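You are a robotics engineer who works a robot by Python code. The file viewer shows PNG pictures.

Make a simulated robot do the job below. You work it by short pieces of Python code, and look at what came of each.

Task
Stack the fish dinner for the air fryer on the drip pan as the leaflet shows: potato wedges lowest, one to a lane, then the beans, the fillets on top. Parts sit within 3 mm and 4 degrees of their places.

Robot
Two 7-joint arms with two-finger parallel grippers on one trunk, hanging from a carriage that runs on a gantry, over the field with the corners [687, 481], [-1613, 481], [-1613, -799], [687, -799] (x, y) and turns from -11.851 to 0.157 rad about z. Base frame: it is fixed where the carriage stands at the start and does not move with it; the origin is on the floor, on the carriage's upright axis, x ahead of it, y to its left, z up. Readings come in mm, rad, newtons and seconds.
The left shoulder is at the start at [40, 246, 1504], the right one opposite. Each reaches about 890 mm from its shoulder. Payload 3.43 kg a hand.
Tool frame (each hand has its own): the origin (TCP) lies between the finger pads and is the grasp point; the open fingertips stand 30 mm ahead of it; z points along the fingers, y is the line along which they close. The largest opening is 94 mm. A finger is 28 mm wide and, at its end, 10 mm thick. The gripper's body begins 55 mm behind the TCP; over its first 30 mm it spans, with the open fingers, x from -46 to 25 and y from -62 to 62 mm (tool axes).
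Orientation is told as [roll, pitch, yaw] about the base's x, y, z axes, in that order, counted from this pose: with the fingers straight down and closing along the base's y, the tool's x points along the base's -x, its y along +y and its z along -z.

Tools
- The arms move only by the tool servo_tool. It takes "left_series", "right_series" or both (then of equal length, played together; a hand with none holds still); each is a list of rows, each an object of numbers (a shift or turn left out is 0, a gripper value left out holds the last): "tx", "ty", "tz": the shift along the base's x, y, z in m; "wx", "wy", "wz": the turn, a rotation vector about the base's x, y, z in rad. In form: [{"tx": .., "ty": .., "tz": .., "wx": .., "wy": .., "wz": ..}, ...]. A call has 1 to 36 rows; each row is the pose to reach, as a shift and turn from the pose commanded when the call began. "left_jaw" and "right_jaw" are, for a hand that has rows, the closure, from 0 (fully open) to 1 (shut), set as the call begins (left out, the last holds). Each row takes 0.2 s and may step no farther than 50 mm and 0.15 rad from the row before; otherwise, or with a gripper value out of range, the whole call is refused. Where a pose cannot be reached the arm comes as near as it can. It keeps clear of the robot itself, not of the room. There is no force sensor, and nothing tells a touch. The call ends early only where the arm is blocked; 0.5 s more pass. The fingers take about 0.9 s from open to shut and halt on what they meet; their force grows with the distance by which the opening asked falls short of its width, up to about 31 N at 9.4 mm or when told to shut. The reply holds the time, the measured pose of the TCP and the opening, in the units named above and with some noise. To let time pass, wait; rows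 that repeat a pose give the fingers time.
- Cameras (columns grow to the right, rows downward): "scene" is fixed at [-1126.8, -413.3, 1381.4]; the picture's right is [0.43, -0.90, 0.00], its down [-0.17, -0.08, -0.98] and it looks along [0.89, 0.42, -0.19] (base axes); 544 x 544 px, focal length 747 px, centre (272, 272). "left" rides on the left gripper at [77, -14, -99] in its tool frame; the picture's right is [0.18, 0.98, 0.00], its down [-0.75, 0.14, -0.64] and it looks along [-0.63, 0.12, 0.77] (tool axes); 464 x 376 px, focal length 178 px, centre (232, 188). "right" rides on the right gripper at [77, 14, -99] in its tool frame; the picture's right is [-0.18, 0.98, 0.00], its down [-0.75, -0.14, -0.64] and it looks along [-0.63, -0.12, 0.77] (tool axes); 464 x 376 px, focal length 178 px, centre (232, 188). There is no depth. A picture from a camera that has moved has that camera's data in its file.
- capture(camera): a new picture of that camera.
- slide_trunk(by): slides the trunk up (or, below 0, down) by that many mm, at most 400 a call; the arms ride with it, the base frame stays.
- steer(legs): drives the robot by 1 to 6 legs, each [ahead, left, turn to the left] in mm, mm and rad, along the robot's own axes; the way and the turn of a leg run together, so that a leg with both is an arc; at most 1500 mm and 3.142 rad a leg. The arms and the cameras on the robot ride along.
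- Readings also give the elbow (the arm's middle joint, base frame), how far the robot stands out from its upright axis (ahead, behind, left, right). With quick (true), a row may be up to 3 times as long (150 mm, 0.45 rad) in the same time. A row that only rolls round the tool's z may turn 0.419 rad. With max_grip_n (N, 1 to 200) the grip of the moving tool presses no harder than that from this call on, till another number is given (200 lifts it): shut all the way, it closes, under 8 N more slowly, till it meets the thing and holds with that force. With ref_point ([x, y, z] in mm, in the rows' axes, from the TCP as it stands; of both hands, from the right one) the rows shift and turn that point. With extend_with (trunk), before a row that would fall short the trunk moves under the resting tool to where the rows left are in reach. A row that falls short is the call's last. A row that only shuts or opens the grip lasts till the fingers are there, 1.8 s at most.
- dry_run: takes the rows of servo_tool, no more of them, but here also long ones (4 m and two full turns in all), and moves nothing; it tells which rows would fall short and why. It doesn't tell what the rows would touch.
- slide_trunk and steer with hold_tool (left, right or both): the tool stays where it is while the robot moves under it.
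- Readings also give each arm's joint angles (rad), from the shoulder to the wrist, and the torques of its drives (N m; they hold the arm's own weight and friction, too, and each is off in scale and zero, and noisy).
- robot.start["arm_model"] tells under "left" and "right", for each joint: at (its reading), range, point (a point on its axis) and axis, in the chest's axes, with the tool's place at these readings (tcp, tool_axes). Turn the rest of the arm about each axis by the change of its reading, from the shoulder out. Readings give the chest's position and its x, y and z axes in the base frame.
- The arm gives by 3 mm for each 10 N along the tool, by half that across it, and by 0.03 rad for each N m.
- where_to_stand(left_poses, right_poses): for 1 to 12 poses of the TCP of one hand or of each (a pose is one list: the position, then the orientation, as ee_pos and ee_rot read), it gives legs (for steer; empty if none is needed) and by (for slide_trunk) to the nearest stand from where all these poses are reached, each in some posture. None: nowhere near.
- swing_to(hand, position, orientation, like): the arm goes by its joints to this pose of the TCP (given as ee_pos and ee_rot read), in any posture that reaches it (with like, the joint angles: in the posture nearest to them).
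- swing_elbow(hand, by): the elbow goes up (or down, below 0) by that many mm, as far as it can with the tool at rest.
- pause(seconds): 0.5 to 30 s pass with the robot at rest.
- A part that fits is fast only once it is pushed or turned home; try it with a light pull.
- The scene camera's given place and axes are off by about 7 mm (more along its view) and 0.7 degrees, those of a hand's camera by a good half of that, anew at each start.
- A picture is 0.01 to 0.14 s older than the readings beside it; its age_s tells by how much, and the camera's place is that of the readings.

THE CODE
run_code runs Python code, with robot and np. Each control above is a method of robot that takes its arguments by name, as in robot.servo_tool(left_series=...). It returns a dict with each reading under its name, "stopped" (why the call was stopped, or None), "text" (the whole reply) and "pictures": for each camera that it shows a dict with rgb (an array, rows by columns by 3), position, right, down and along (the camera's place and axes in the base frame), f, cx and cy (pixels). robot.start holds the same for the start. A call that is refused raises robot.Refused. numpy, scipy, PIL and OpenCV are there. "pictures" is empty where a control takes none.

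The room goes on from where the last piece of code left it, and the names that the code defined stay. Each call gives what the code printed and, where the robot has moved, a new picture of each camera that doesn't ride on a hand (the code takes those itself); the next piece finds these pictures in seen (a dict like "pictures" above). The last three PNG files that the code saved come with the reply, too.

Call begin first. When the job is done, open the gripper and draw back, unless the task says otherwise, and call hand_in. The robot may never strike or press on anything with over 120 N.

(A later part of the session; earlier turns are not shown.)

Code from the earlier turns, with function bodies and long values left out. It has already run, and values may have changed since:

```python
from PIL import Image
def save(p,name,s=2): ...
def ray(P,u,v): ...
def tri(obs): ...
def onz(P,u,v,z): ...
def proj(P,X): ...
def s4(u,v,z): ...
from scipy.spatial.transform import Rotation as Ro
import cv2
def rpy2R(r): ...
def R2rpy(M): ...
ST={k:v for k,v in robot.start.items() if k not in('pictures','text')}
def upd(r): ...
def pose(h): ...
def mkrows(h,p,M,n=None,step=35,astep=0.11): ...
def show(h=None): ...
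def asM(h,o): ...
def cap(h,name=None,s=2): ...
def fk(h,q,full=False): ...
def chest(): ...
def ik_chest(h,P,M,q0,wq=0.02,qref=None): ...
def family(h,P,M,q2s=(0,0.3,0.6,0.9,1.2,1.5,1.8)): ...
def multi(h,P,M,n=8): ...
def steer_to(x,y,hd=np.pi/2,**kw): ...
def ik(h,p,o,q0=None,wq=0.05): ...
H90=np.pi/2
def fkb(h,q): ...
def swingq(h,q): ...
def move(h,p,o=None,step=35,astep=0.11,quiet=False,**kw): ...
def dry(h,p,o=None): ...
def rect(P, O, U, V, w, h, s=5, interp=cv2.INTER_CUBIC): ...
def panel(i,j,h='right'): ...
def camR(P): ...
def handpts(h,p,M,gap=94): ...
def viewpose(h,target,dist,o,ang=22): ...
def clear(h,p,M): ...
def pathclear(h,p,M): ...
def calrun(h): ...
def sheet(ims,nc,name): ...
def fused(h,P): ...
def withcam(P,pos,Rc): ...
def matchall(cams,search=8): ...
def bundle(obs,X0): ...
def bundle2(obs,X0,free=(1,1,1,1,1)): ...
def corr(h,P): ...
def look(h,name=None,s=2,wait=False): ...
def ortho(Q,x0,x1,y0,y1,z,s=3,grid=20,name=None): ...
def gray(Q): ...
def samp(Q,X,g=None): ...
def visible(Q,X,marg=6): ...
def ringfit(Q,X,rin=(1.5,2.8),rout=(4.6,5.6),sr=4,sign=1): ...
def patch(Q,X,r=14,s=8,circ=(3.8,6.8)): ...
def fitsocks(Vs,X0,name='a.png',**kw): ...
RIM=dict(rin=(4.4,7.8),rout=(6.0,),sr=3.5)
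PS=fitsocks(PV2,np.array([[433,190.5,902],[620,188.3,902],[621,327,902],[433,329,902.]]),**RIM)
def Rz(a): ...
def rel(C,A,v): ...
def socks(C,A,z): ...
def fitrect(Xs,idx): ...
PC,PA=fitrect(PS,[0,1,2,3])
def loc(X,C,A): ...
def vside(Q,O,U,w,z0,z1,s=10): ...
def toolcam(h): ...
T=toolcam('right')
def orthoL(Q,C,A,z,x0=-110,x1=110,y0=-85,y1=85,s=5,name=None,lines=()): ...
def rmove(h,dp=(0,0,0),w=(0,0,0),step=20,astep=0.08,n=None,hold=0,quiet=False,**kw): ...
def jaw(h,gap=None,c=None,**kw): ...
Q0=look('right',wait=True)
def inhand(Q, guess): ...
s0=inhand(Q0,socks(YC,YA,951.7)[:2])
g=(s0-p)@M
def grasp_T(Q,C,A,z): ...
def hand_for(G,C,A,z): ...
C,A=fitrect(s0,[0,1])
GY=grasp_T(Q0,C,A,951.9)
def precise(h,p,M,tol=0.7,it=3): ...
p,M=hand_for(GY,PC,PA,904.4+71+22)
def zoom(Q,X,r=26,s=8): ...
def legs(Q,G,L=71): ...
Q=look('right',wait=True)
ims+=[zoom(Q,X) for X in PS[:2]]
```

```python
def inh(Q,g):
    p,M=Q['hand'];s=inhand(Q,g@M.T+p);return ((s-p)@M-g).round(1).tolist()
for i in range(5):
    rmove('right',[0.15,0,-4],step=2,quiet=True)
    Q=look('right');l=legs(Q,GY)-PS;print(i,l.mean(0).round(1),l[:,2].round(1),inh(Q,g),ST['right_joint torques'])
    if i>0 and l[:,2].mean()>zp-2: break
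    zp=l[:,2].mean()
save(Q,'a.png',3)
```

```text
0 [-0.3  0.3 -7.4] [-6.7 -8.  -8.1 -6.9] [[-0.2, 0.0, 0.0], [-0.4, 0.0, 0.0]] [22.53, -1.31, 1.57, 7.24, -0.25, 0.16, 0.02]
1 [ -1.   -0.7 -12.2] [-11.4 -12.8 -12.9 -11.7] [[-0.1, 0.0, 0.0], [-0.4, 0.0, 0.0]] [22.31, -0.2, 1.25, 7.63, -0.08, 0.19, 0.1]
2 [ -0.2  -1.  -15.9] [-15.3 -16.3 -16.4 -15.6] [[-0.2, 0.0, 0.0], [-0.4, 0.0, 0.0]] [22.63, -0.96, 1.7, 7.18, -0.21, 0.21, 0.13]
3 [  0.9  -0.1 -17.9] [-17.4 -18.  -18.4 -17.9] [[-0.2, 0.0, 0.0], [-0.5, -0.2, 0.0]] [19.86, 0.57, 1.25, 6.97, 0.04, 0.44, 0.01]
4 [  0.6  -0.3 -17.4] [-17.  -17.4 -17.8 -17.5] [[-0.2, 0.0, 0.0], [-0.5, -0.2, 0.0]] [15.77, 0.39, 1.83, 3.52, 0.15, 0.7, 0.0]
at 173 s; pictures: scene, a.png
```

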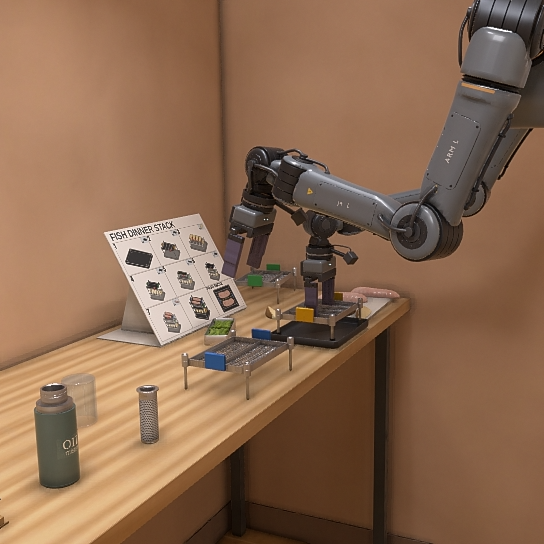

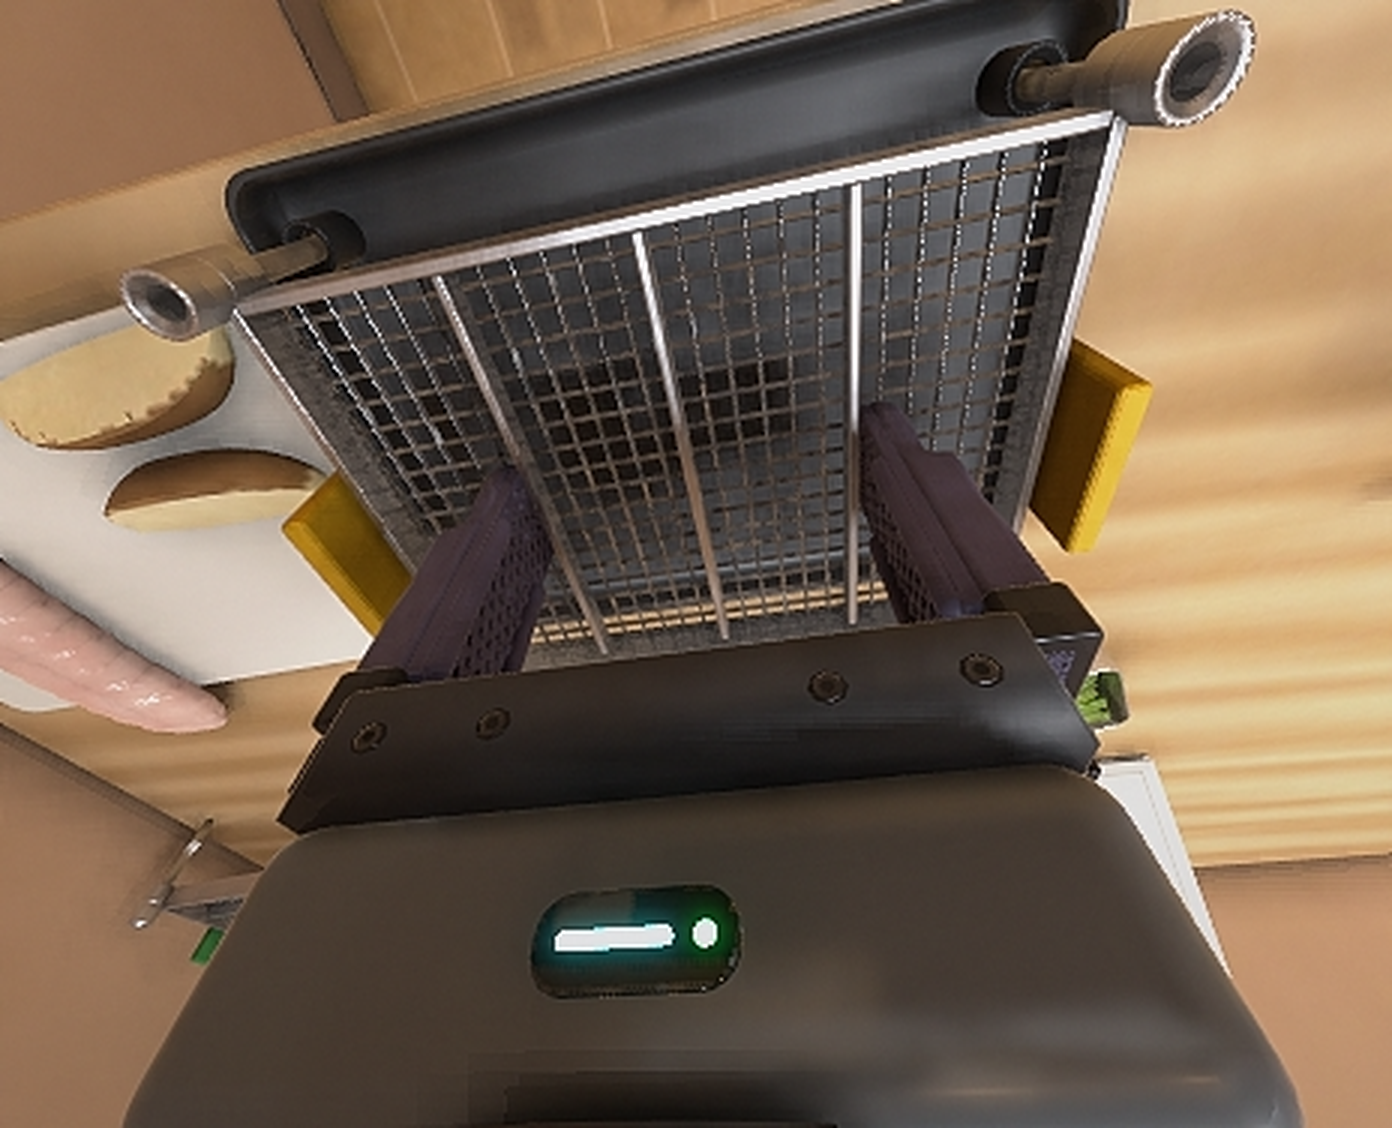

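```python
rmove('right',[0,0,4.5],step=3)
jaw('right',c=0)
rmove('right',[0,0,14],step=3,quiet=True)
rmove('right',[0,0,35],step=12)
V=[look('right','b',3,wait=True)]
for p in ([585,255,1020],[470,255,1020],[470,350,1030],[585,350,1030]):
    move('right',p,[0,0,H90],quiet=True);V.append(look('right',wait=True))
SK=dict(rin=(4.2,),rout=(5.8,),sr=4)
YS=fitsocks(V,socks(PC,PA,957.5),**SK);fitrect(YS,[0,1,2,3])
```

```text
right [526.4, 258.6, 968.1] [0.0, -0.002, 1.561] gap 90.6 elb [580.7, -73.0, 1228.9] q [0.394, 0.084, -0.072, 1.068, -0.745, -1.417, 0.782]
right gap 93.9
right [526.6, 258.8, 1016.0] [0.001, -0.001, 1.563] gap 94.0 elb [561.9, -79.7, 1226.4] q [0.37, 0.002, 0.077, 1.225, -0.84, -1.604, 0.773]
    [430.7 191.3 957.5] 0.57    [430.4 189.9 957.5] 0.6    [431.1 189.6 957.5] 0.52
 (array([431.2, 190.2, 958.4]), [1.0, 0.4, 0.7])
    [619.7 189.2 957.5] 0.29    [618.9 188.3 957.5] 0.32    [618.9 187.4 957.5] 0.31
 (array([619. , 188.2, 957.8]), [1.0, 0.2, 0.9])
    [618.5 327.1 957.5] 0.26    [620.6 327.2 957.5] 0.22    [620.3 327.4 957.5] 0.32
 (array([619.2, 326.8, 958.5]), [1.0, 0.3, 0.8])
    [431.8 328.  957.5] 0.32    [432.  327.1 957.5] 0.39    [432.6 328.8 957.5] 0.51    [432.5 329.1 957.5] 0.62
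 (array([431.8, 328.9, 956.5]), [0.7, 0.6, 0.7, 0.5])
C [525.3  258.52] A -0.0081 res [[0.5, -0.1], [0.3, -0.6], [-0.7, 0.0], [-0.1, 0.6]]
at 183 s; pictures: scene, b.png, a.png
```

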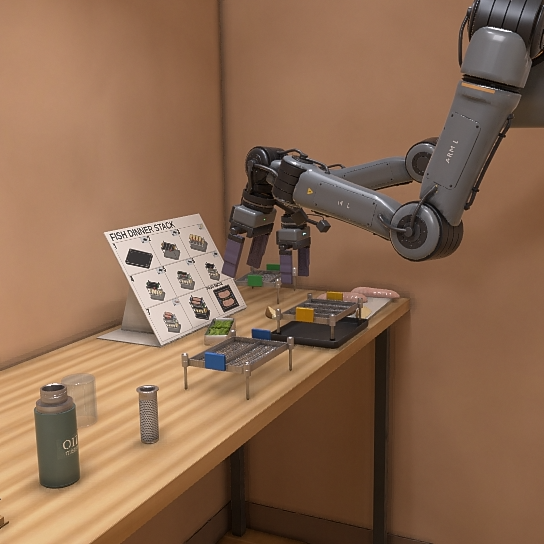

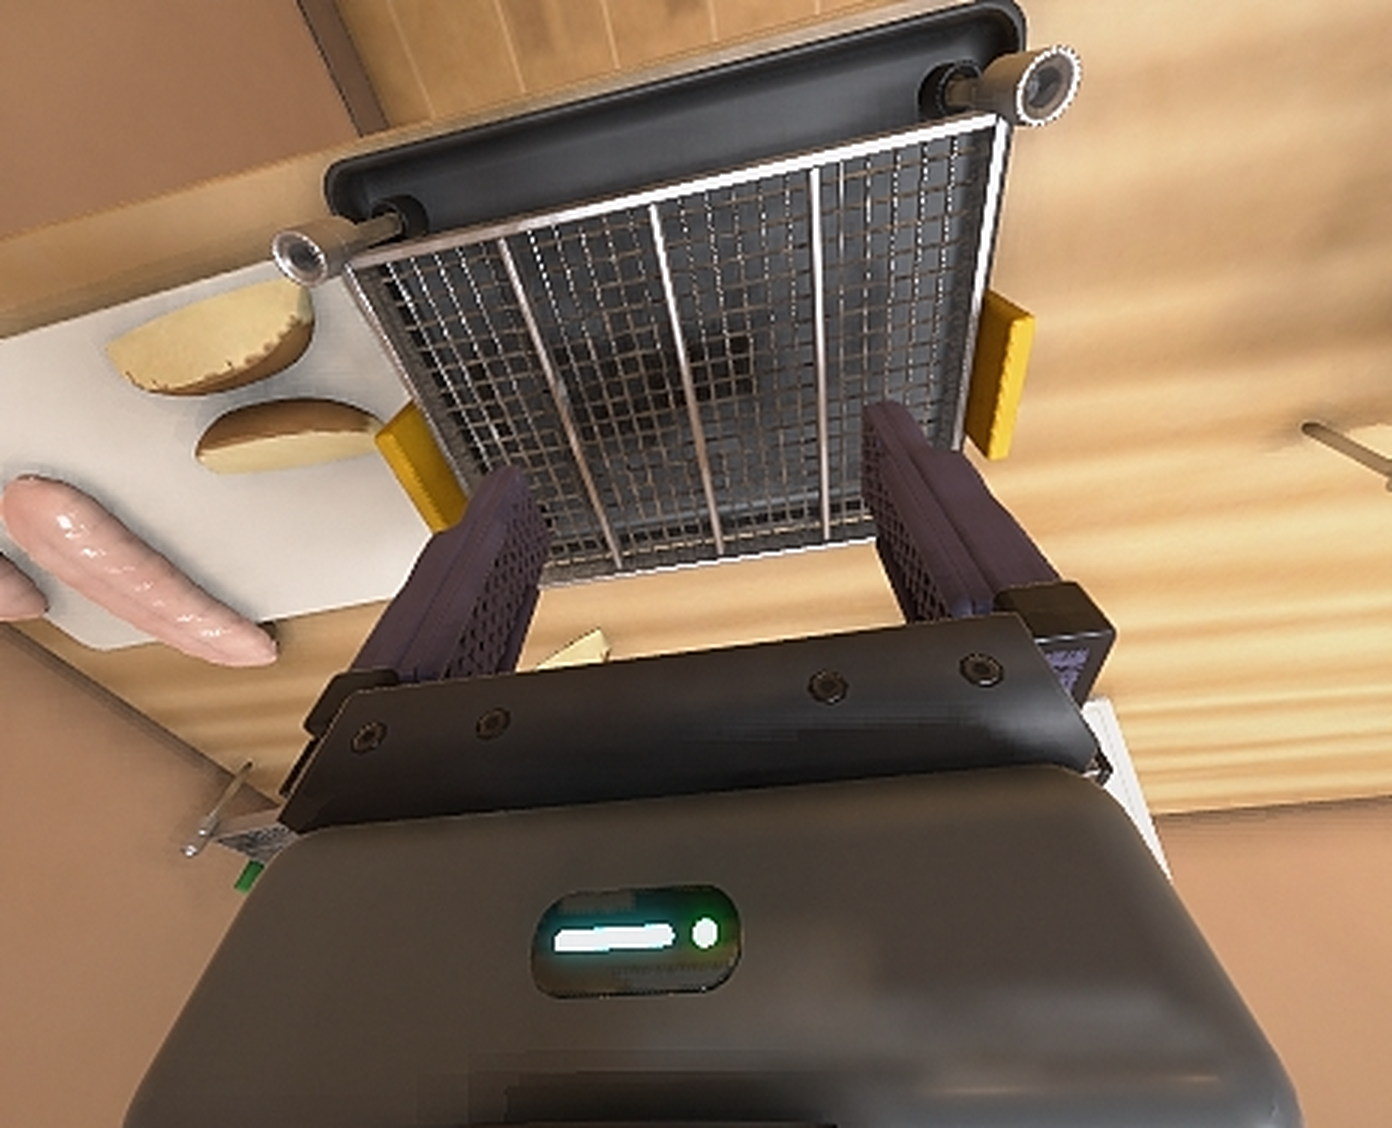

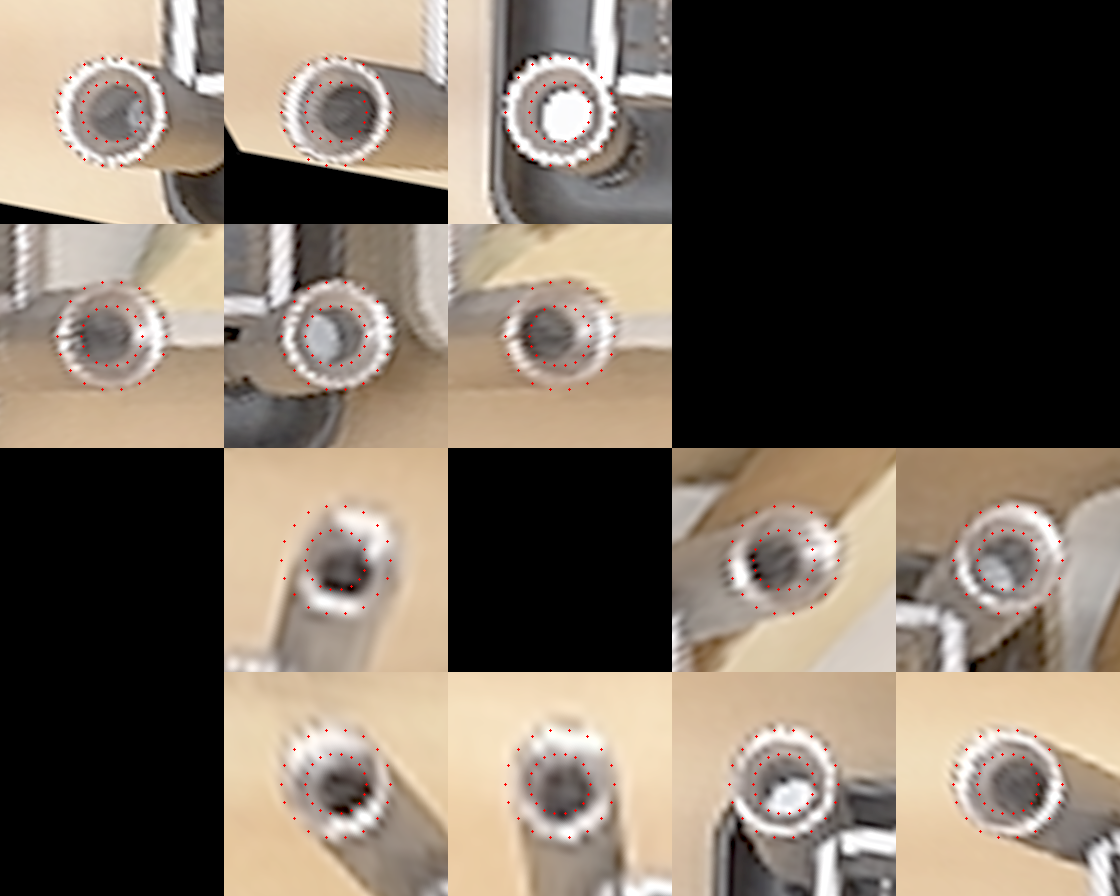

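```python
move('right',[540,290,1060],[0,0,H90])
steer_to(500,-230)
WV=[]
for p in ([730,260,1040],[720,250,985],[720,360,1000],[640,430,1010]):
    move('right',p,[0,0,H90],quiet=True);WV.append(look('right',wait=True))
show()
ortho(WV[0],620,1000,160,420,888,s=4,name='a');ortho(WV[1],640,820,170,380,888,s=6,name='b');ortho(WV[3],560,760,330,500,884,s=6,name='c');
```

```text
right [538.0, 289.8, 1059.3] [-0.002, -0.003, 1.57] gap 94.0 elb [553.8, -46.7, 1245.9] q [0.489, -0.024, 0.171, 1.171, -0.935, -1.7, 0.789]
robot [495.3, -228.9, 1.568] [495.1, -229.9, 1531.6]
OFF 11.2 0.007 []
left [358.3, 320.2, 1130.0] [-0.004, -0.296, 1.565] gap 94.2 elb [259.0, -69.0, 1213.4] q [0.272, -0.002, -0.262, 1.667, -0.061, -1.644, 0.319]
right [644.6, 419.7, 1009.6] [0.004, -0.002, 1.566] gap 94.0 elb [700.2, 105.4, 1367.8] q [0.972, -0.115, -0.124, 0.197, -0.105, -1.169, 0.267]
at 193 s; pictures: scene, a.png, b.png, c.png
```

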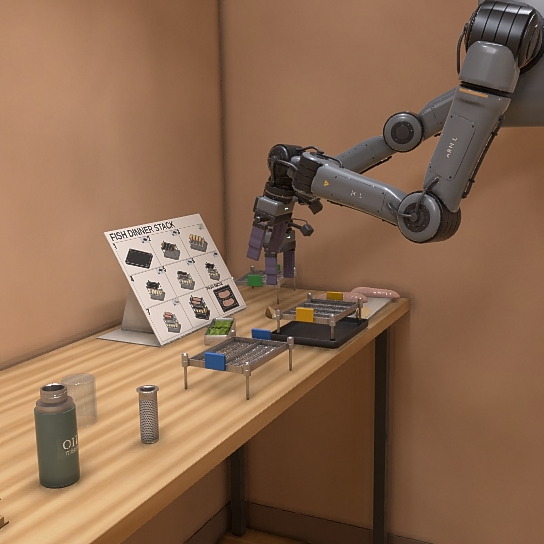

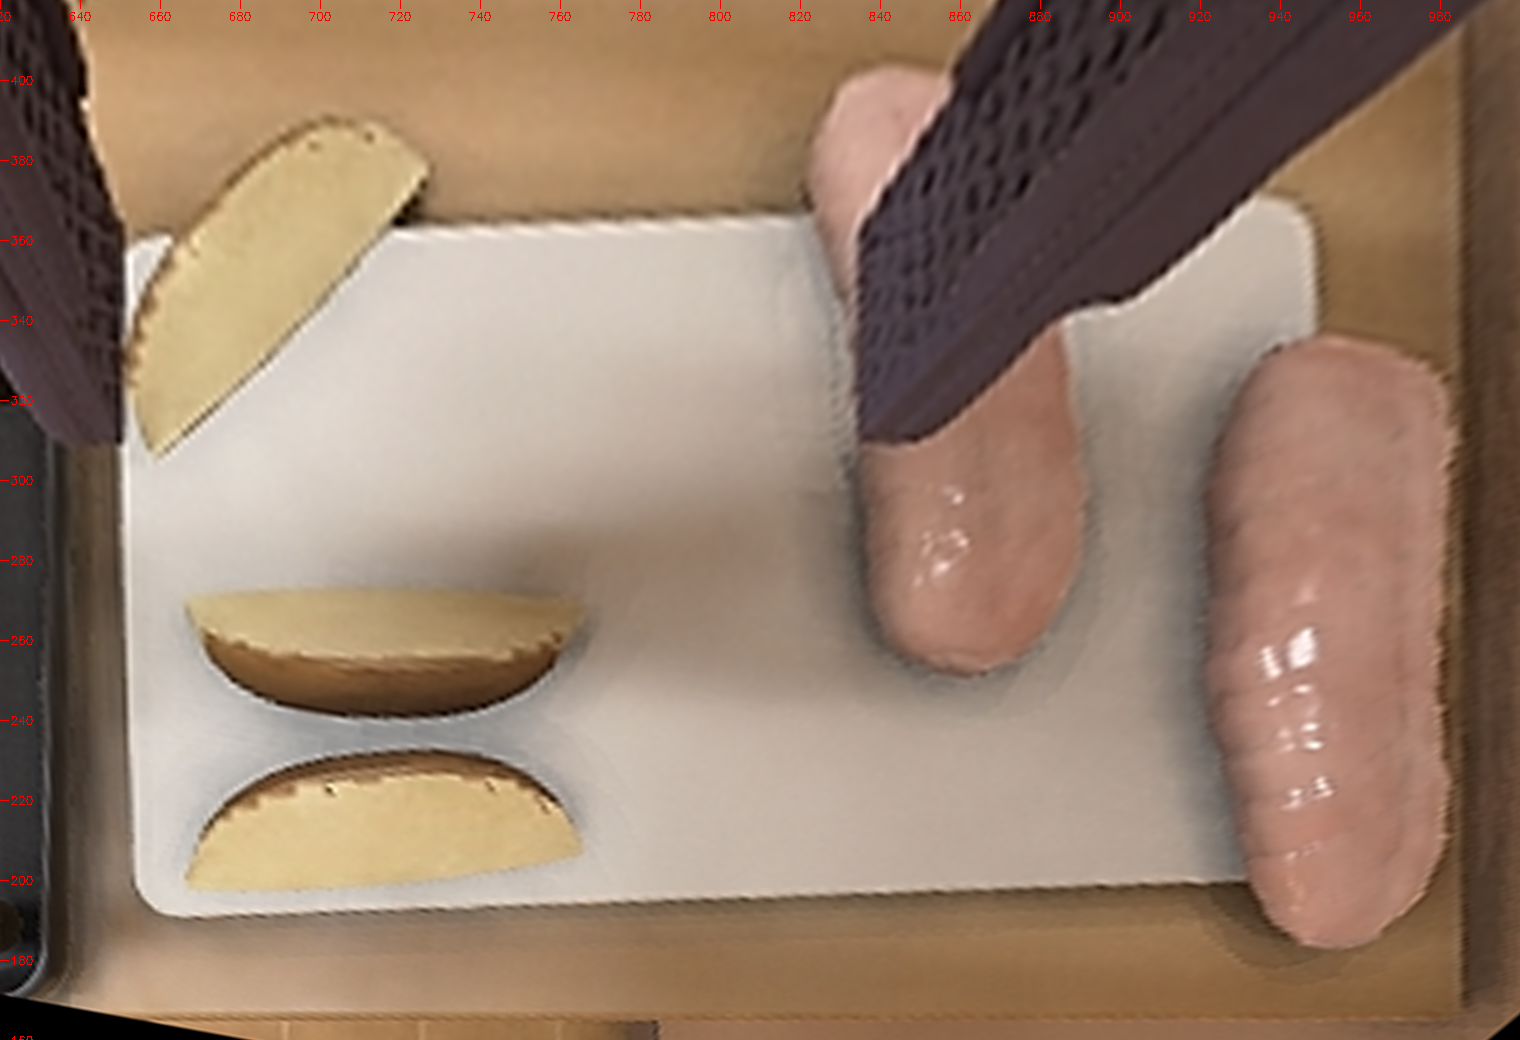

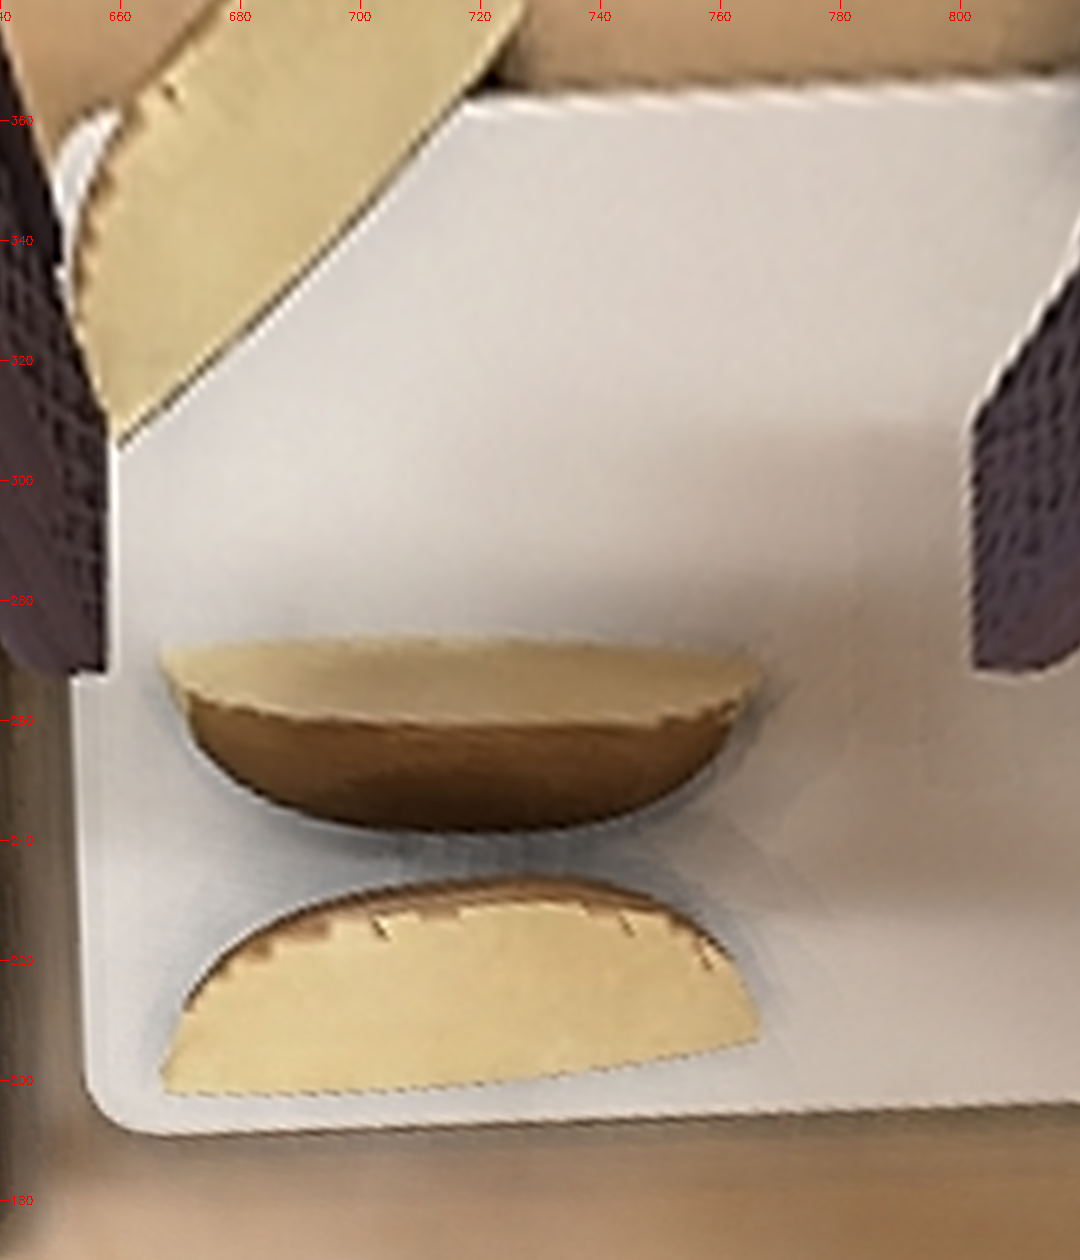

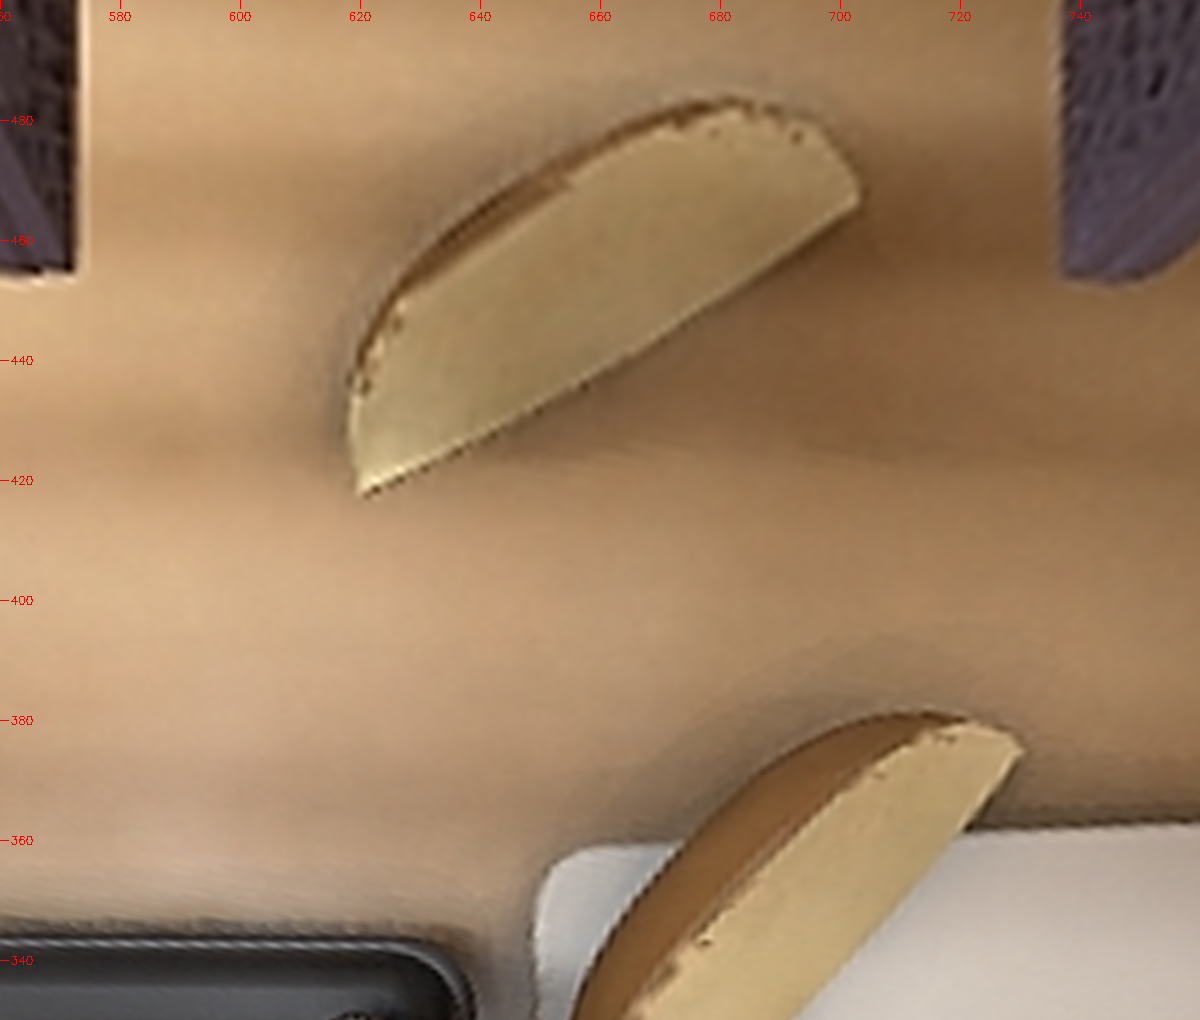

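```python
move('right',[670,340,1040],[0,0,H90])
steer_to(440,-70)
W4A=np.radians(30);W4C=np.array([654,457,0.])
move('right',rel(W4C,W4A,[0,0,990]),[0,0,W4A]);V4=[look('right',wait=True)]
move('right',rel(W4C,W4A,[45,0,975]),[0,0,W4A],quiet=True);V4.append(look('right',wait=True))
move('right',rel(W4C,W4A,[45,40,975]),[0,0,W4A],quiet=True);V4.append(look('right',wait=True))
move('right',rel(W4C,W4A,[-20,0,950]),[0,0,W4A],quiet=True);V4.append(look('right','b',3,wait=True))
sheet([orthoL(Q,W4C,W4A,881,-65,65,-40,40,s=6) for Q in V4],2,'a.png');print([loc(Q['position'],W4C,W4A) for Q in V4])
```

```text
right [671.5, 342.9, 1040.0] [0.003, 0.009, 1.574] gap 94.0 elb [727.1, -9.6, 1244.7] q [0.475, -0.051, -0.033, 1.14, -0.463, -1.632, 0.51]
robot [434.4, -69.9, 1.566] [438.3, -69.0, 1530.1]
right [654.7, 455.8, 990.8] [-0.004, 0.003, 0.519] gap 94.0 elb [679.2, 95.9, 1214.0] q [0.288, -0.021, -0.063, 1.272, 0.031, -1.564, 1.082]
[array([ -79.9,   15.5, 1094.5]), array([ -35.2,   15.1, 1079.5]), array([ -35. ,   56.7, 1078.2]), array([ -98. ,   17.7, 1053.4])]
at 203 s; pictures: scene, b.png, a.png
```

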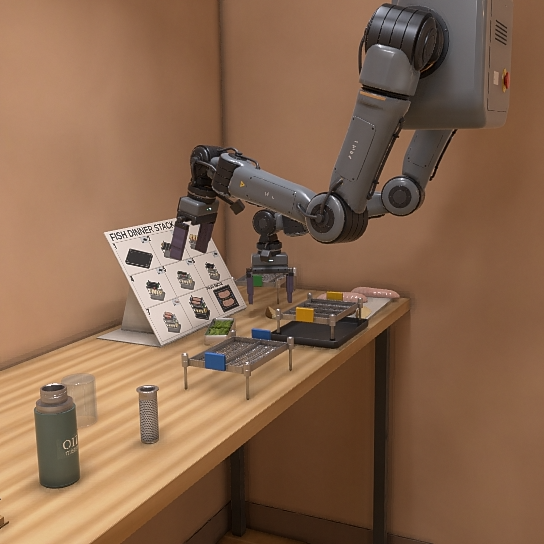

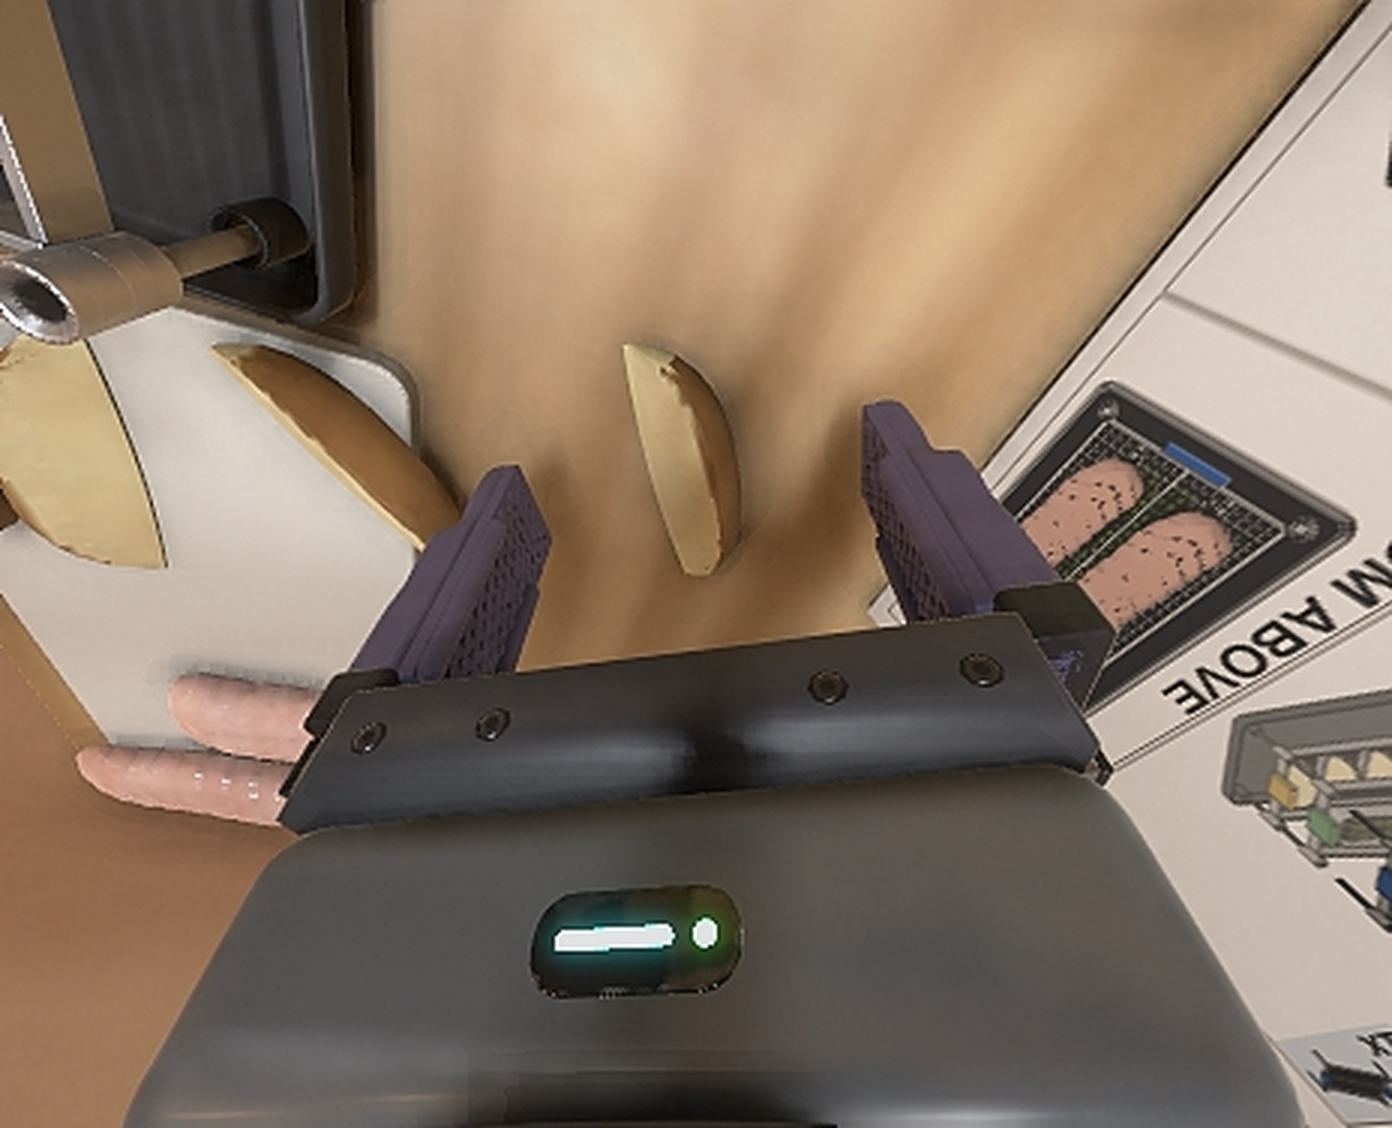

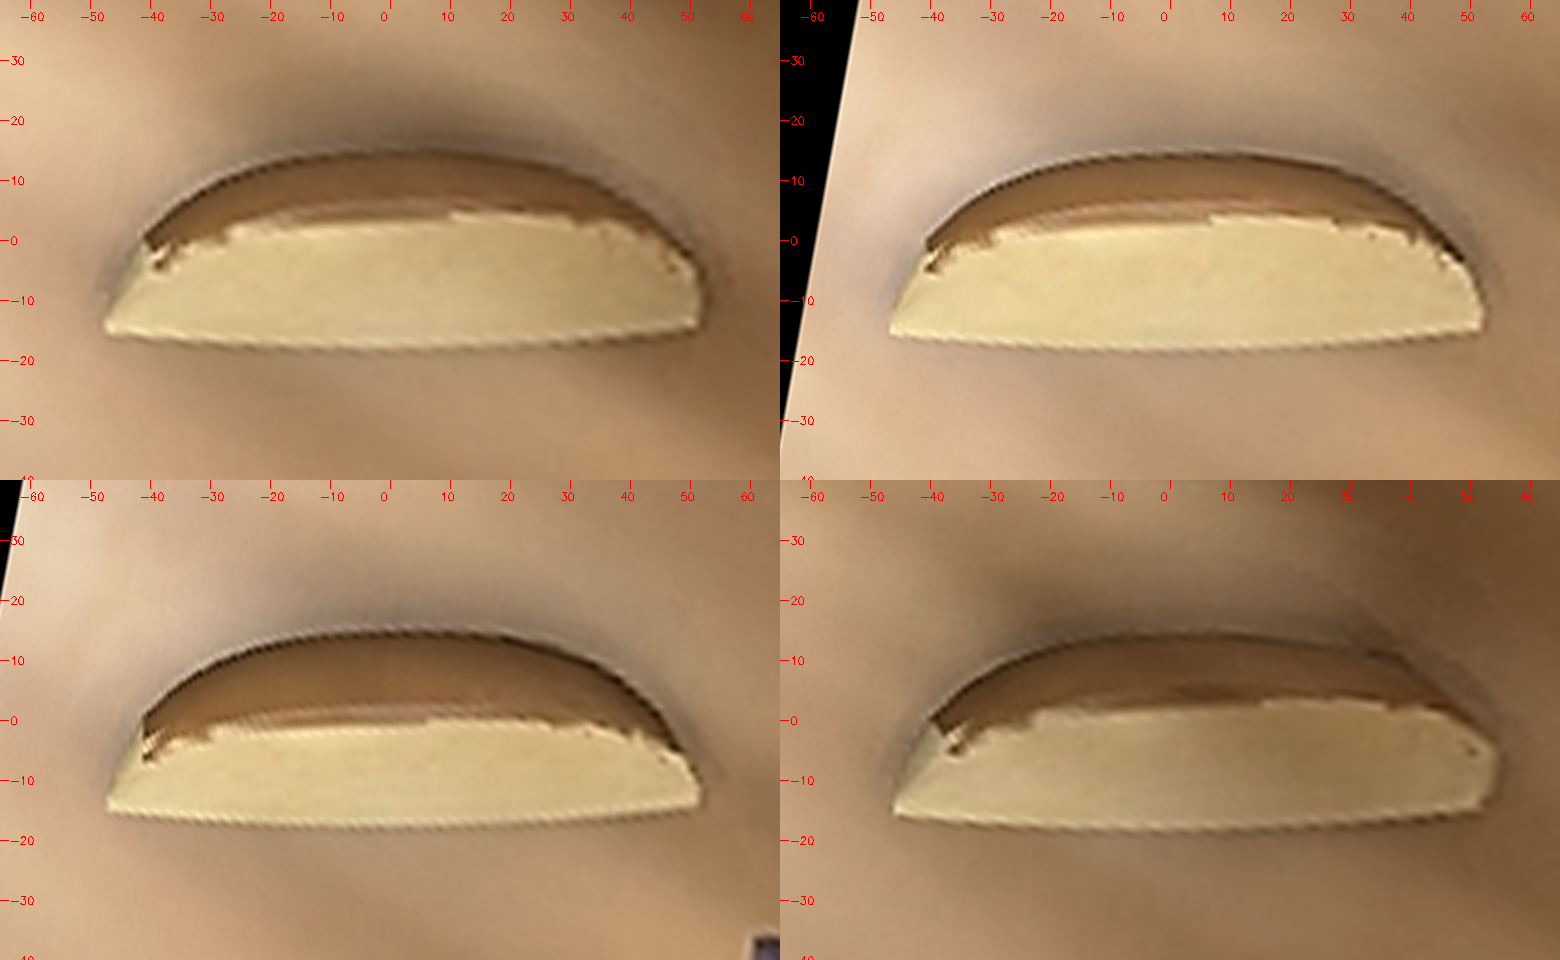

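```python
W4C=rel(W4C,W4A,[2.3,-1.5,0]);W4A+=0.007
jaw('right',gap=55)
p=rel(W4C,W4A,[0,0,925]);M=rpy2R([0,0,W4A])
move('right',p,M,step=15);Q=precise('right',p,M)
def descend(h,steps,dz,ax=(0,0,-1)):
    for i in range(steps):
        rmove(h,np.array(ax)*dz,step=2,quiet=True,hold=1);Q=look(h)
        print(i,Q['hand'][0].round(1),ST[h+'_joint torques'])
    return Q
rmove('right',[0,0,-8],step=3)
Q=descend('right',6,1.3);save(Q,'a.png',3)
```

```text
right gap 55.1
right [655.9, 455.6, 922.7] [-0.004, 0.006, 0.525] gap 55.1 elb [672.2, 111.1, 1221.2] q [0.335, -0.031, -0.047, 1.019, 0.051, -1.361, 1.049]
err [ 1.  -0.7  0.3] [ 0.0063 -0.001  -0.0034]
right [655.9, 454.8, 916.0] [0.003, -0.004, 0.527] gap 55.1 elb [674.2, 113.7, 1221.7] q [0.335, -0.03, -0.051, 0.997, 0.054, -1.328, 1.047]
0 [656.4 455.7 914.7] [20.43, -2.31, 0.62, 6.94, -0.18, 0.19, 0.09]
1 [656.5 454.3 914. ] [21.02, -2.64, 0.96, 6.85, -0.18, 0.2, 0.02]
2 [657.4 457.1 913.2] [20.61, -1.22, 0.86, 6.8, -0.29, 0.12, 0.0]
3 [657.5 456.7 911. ] [20.68, -2.37, 0.58, 6.99, -0.19, 0.19, 0.0]
4 [656.9 456.8 910.9] [20.7, -2.04, 0.67, 6.85, -0.12, 0.26, 0.0]
5 [656.8 457.  910.8] [19.18, -2.52, 0.29, 5.68, -0.25, 0.37, 0.05]
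at 215 s; pictures: scene, a.png
```

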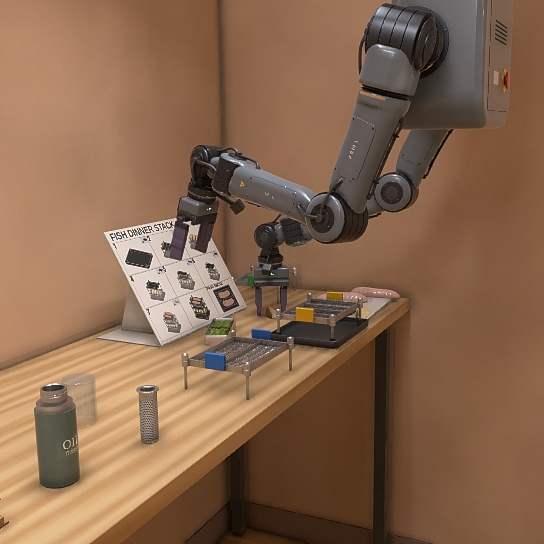

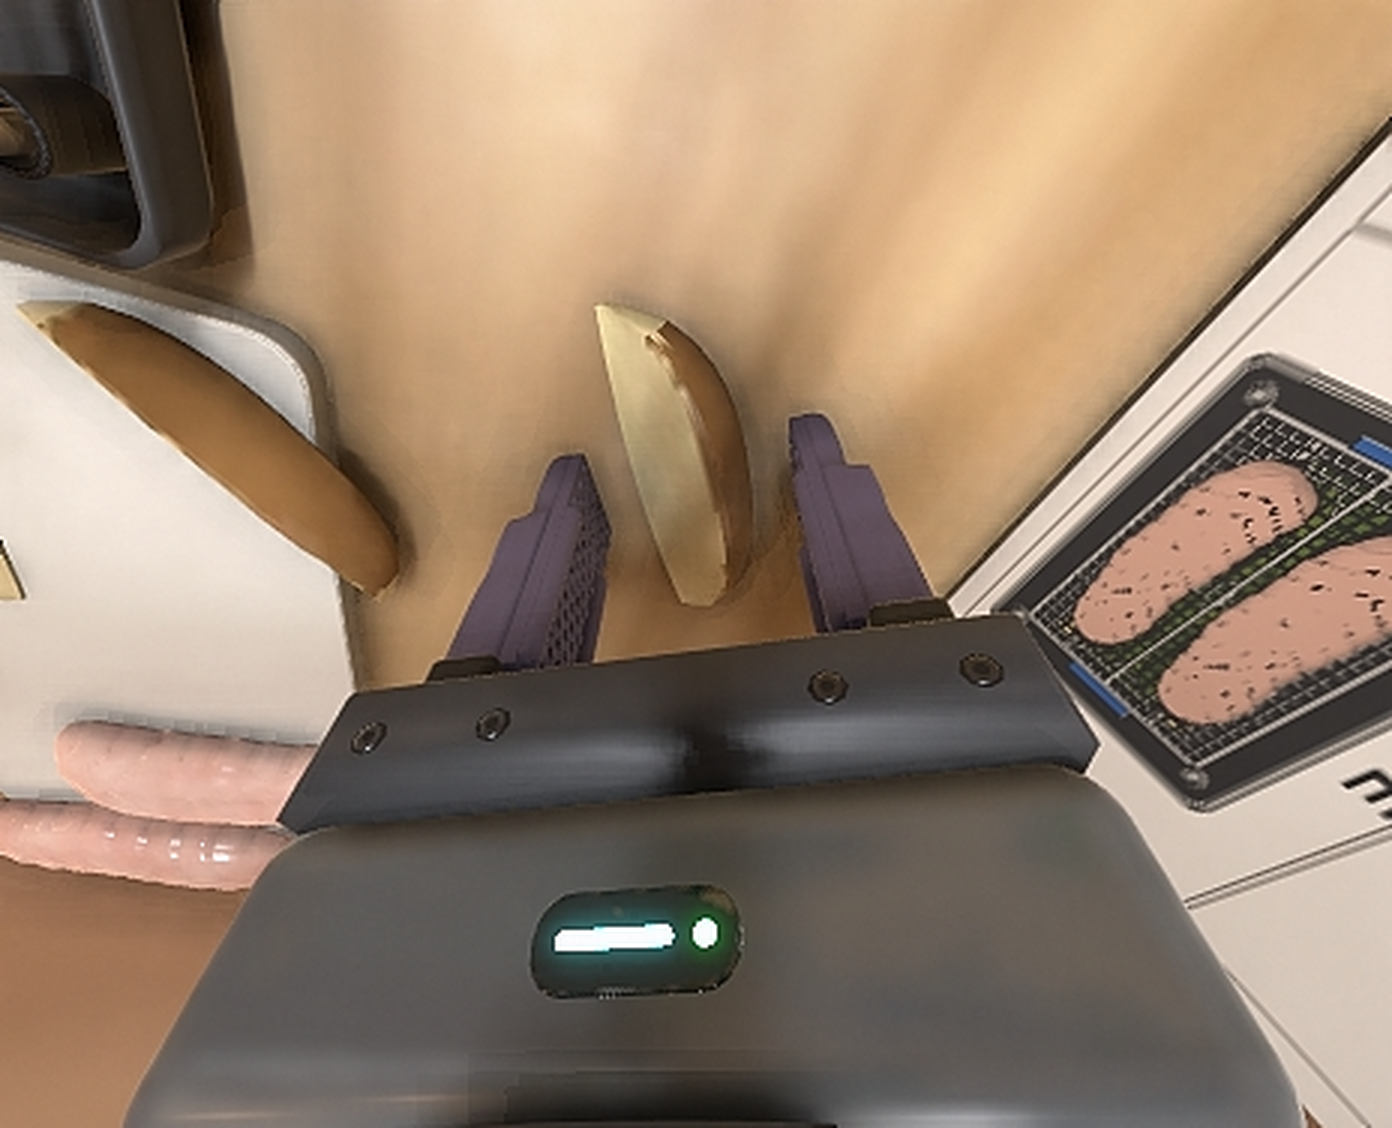

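```python
rmove('right',[0,0,1.2],quiet=True)
jaw('right',c=1,max_grip_n=8)
Q0=look('right',wait=True);print(ST['right_finger_gap'],Q0['hand'][0])
rmove('right',[0,0,8],step=2)
Q=look('right',wait=True);print(ST['right_finger_gap'])
def crop(Q,box=(170,70,300,230),s=5): return np.array(Image.fromarray(Q['rgb']).crop(box).resize(((box[2]-box[0])*s,(box[3]-box[1])*s),Image.LANCZOS))
sheet([crop(Q0),crop(Q)],2,'a.png')
```

```text
right gap 30.3
30.3 [657.28852719 457.04508916 910.50990969]
right [656.8, 455.2, 917.4] [0.0, 0.0, 0.53] gap 30.3 elb [672.2, 112.7, 1221.0] q [0.339, -0.031, -0.049, 0.998, 0.056, -1.335, 1.042]
30.3
at 220 s; pictures: scene, a.png
```

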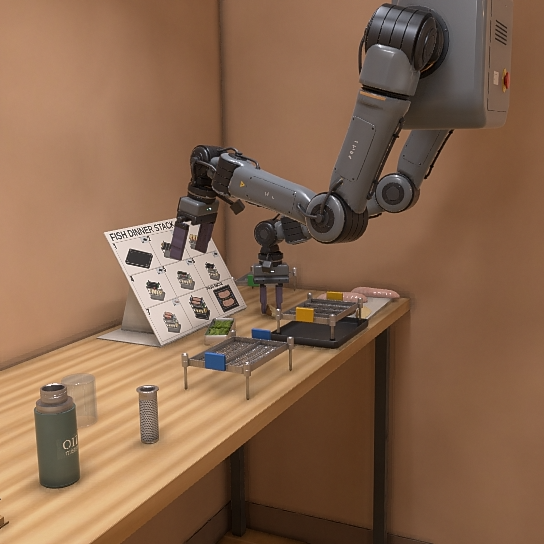

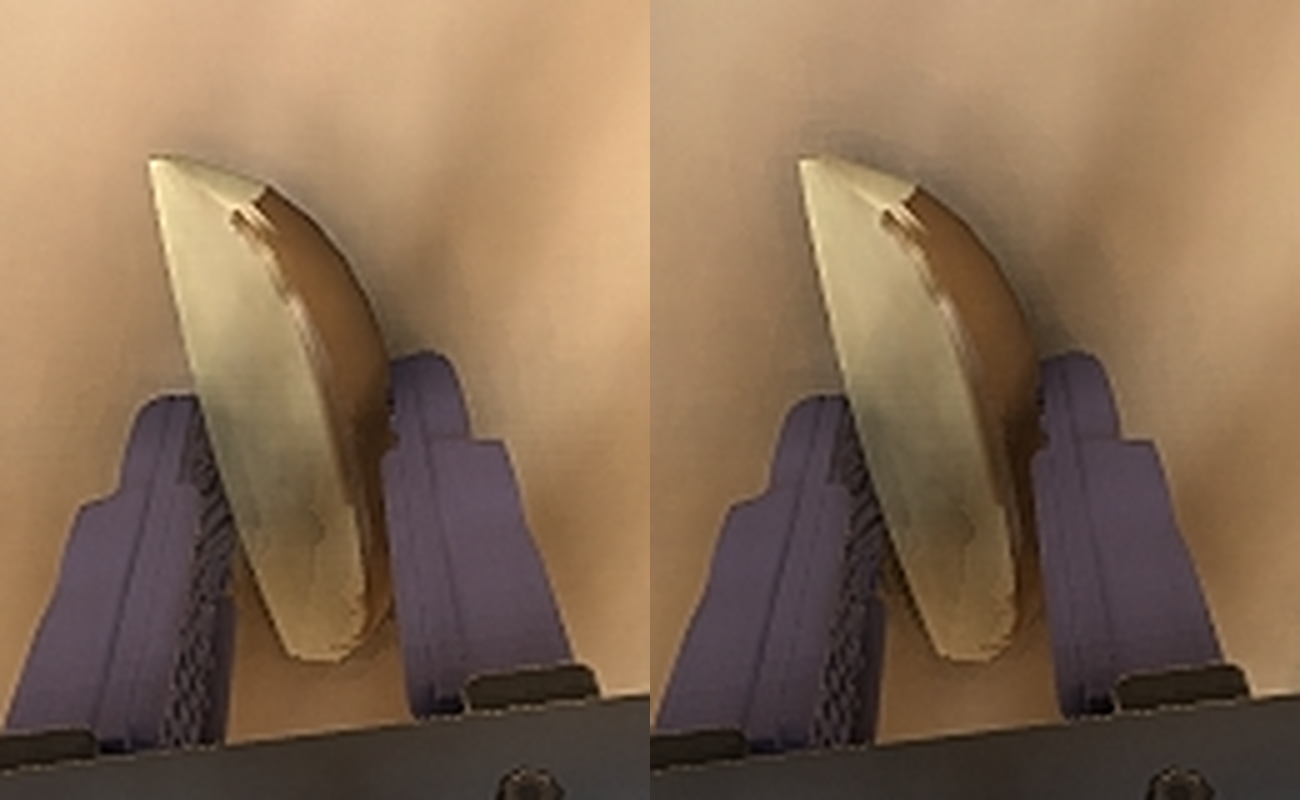

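```python
def handortho(Q,zt=30,x0=-65,x1=65,y0=-35,y1=35,s=8,**kw):
    p,M=Q['hand'];A=R2rpy(M)[2];c=p+M@[0,0,zt]
    return orthoL(Q,c,A,c[2],x0,x1,y0,y1,s=s,**kw)
handortho(Q,name='a',lines=[((-60,0),(60,0)),((0,-30),(0,30))])
for uv in ((863,407),(893,402),(908,410),(932,449),(885,447),(962,452),(1018,583)):
    o,d=ray(T,uv[0]/3,uv[1]/3);print(uv,[(o+d*(x-o[0])/d[0]).round(1) for x in (11,14)])
```

```text
(863, 407) [array([11. , 49.1, 33.7]), array([14. , 47.7, 27.7])]
(893, 402) [array([11. , 57. , 33.7]), array([14. , 55.2, 27.6])]
(908, 410) [array([11. , 59.2, 27.8]), array([14. , 57.3, 22. ])]
(932, 449) [array([11. , 58.5,  7. ]), array([14. , 56.6,  2.1])]
(885, 447) [array([11. , 49. , 11.2]), array([14. , 47.6,  6.1])]
(962, 452) [array([11. , 63.9,  3.8]), array([14. , 61.8, -1. ])]
(1018, 583) [array([ 11. ,  57.4, -38.5]), array([ 14. ,  55.6, -41.4])]
at 220 s; pictures: a.png
```

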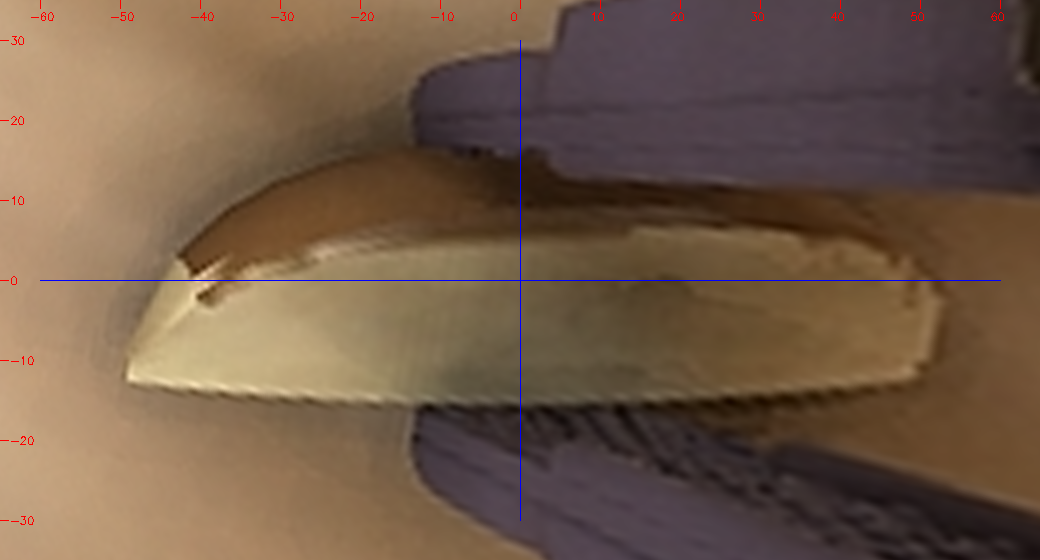

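```python
rmove('right',[0,0,115],step=20)
move('right',[650,470,1035],[0,0,H90+PA],astep=0.09)
steer_to(370,-270)
p=rel(PC,PA,[62,0,1010]);M=rpy2R([0,0,H90+PA-0.005])
move('right',p,M,step=20);Q=precise('right',p,M)
def checkrack(Q,z,C=None,A=None):
    C=PC if C is None else C;A=PA if A is None else A
    for i,X in enumerate(socks(C,A,z)):
        if visible(Q,X): c,s=ringfit(Q,X,**SK);print('  socket',i,(c-X).round(1),round(float(s),2))
checkrack(Q,957.8);save(Q,'a.png',3)
```

```text
right [656.8, 455.5, 1032.2] [0.002, -0.002, 0.53] gap 30.2 elb [678.2, 92.2, 1212.9] q [0.276, -0.012, -0.077, 1.405, 0.086, -1.679, 1.031]
right [650.3, 470.1, 1034.1] [-0.002, -0.003, 1.562] gap 30.2 elb [673.4, 113.5, 1221.5] q [0.34, -0.028, 0.016, 1.326, -0.368, -1.669, 0.367]
robot [371.6, -269.2, 1.566] [370.1, -271.9, 1532.2]
right [589.0, 257.0, 1011.4] [-0.003, 0.0, 1.56] gap 30.2 elb [613.0, -101.2, 1218.1] q [0.309, -0.01, 0.007, 1.306, -0.365, -1.614, 0.368]
err [ 1.9 -0.1 -1.5] [ 0.0016 -0.0035  0.0012]
  socket 1 [0.8 0.3 0. ] 0.33
  socket 2 [ 2.8 -1.8  0. ] 0.1
  socket 3 [ 1.6 -0.9  0. ] 0.31
at 230 s; pictures: scene, a.png
```

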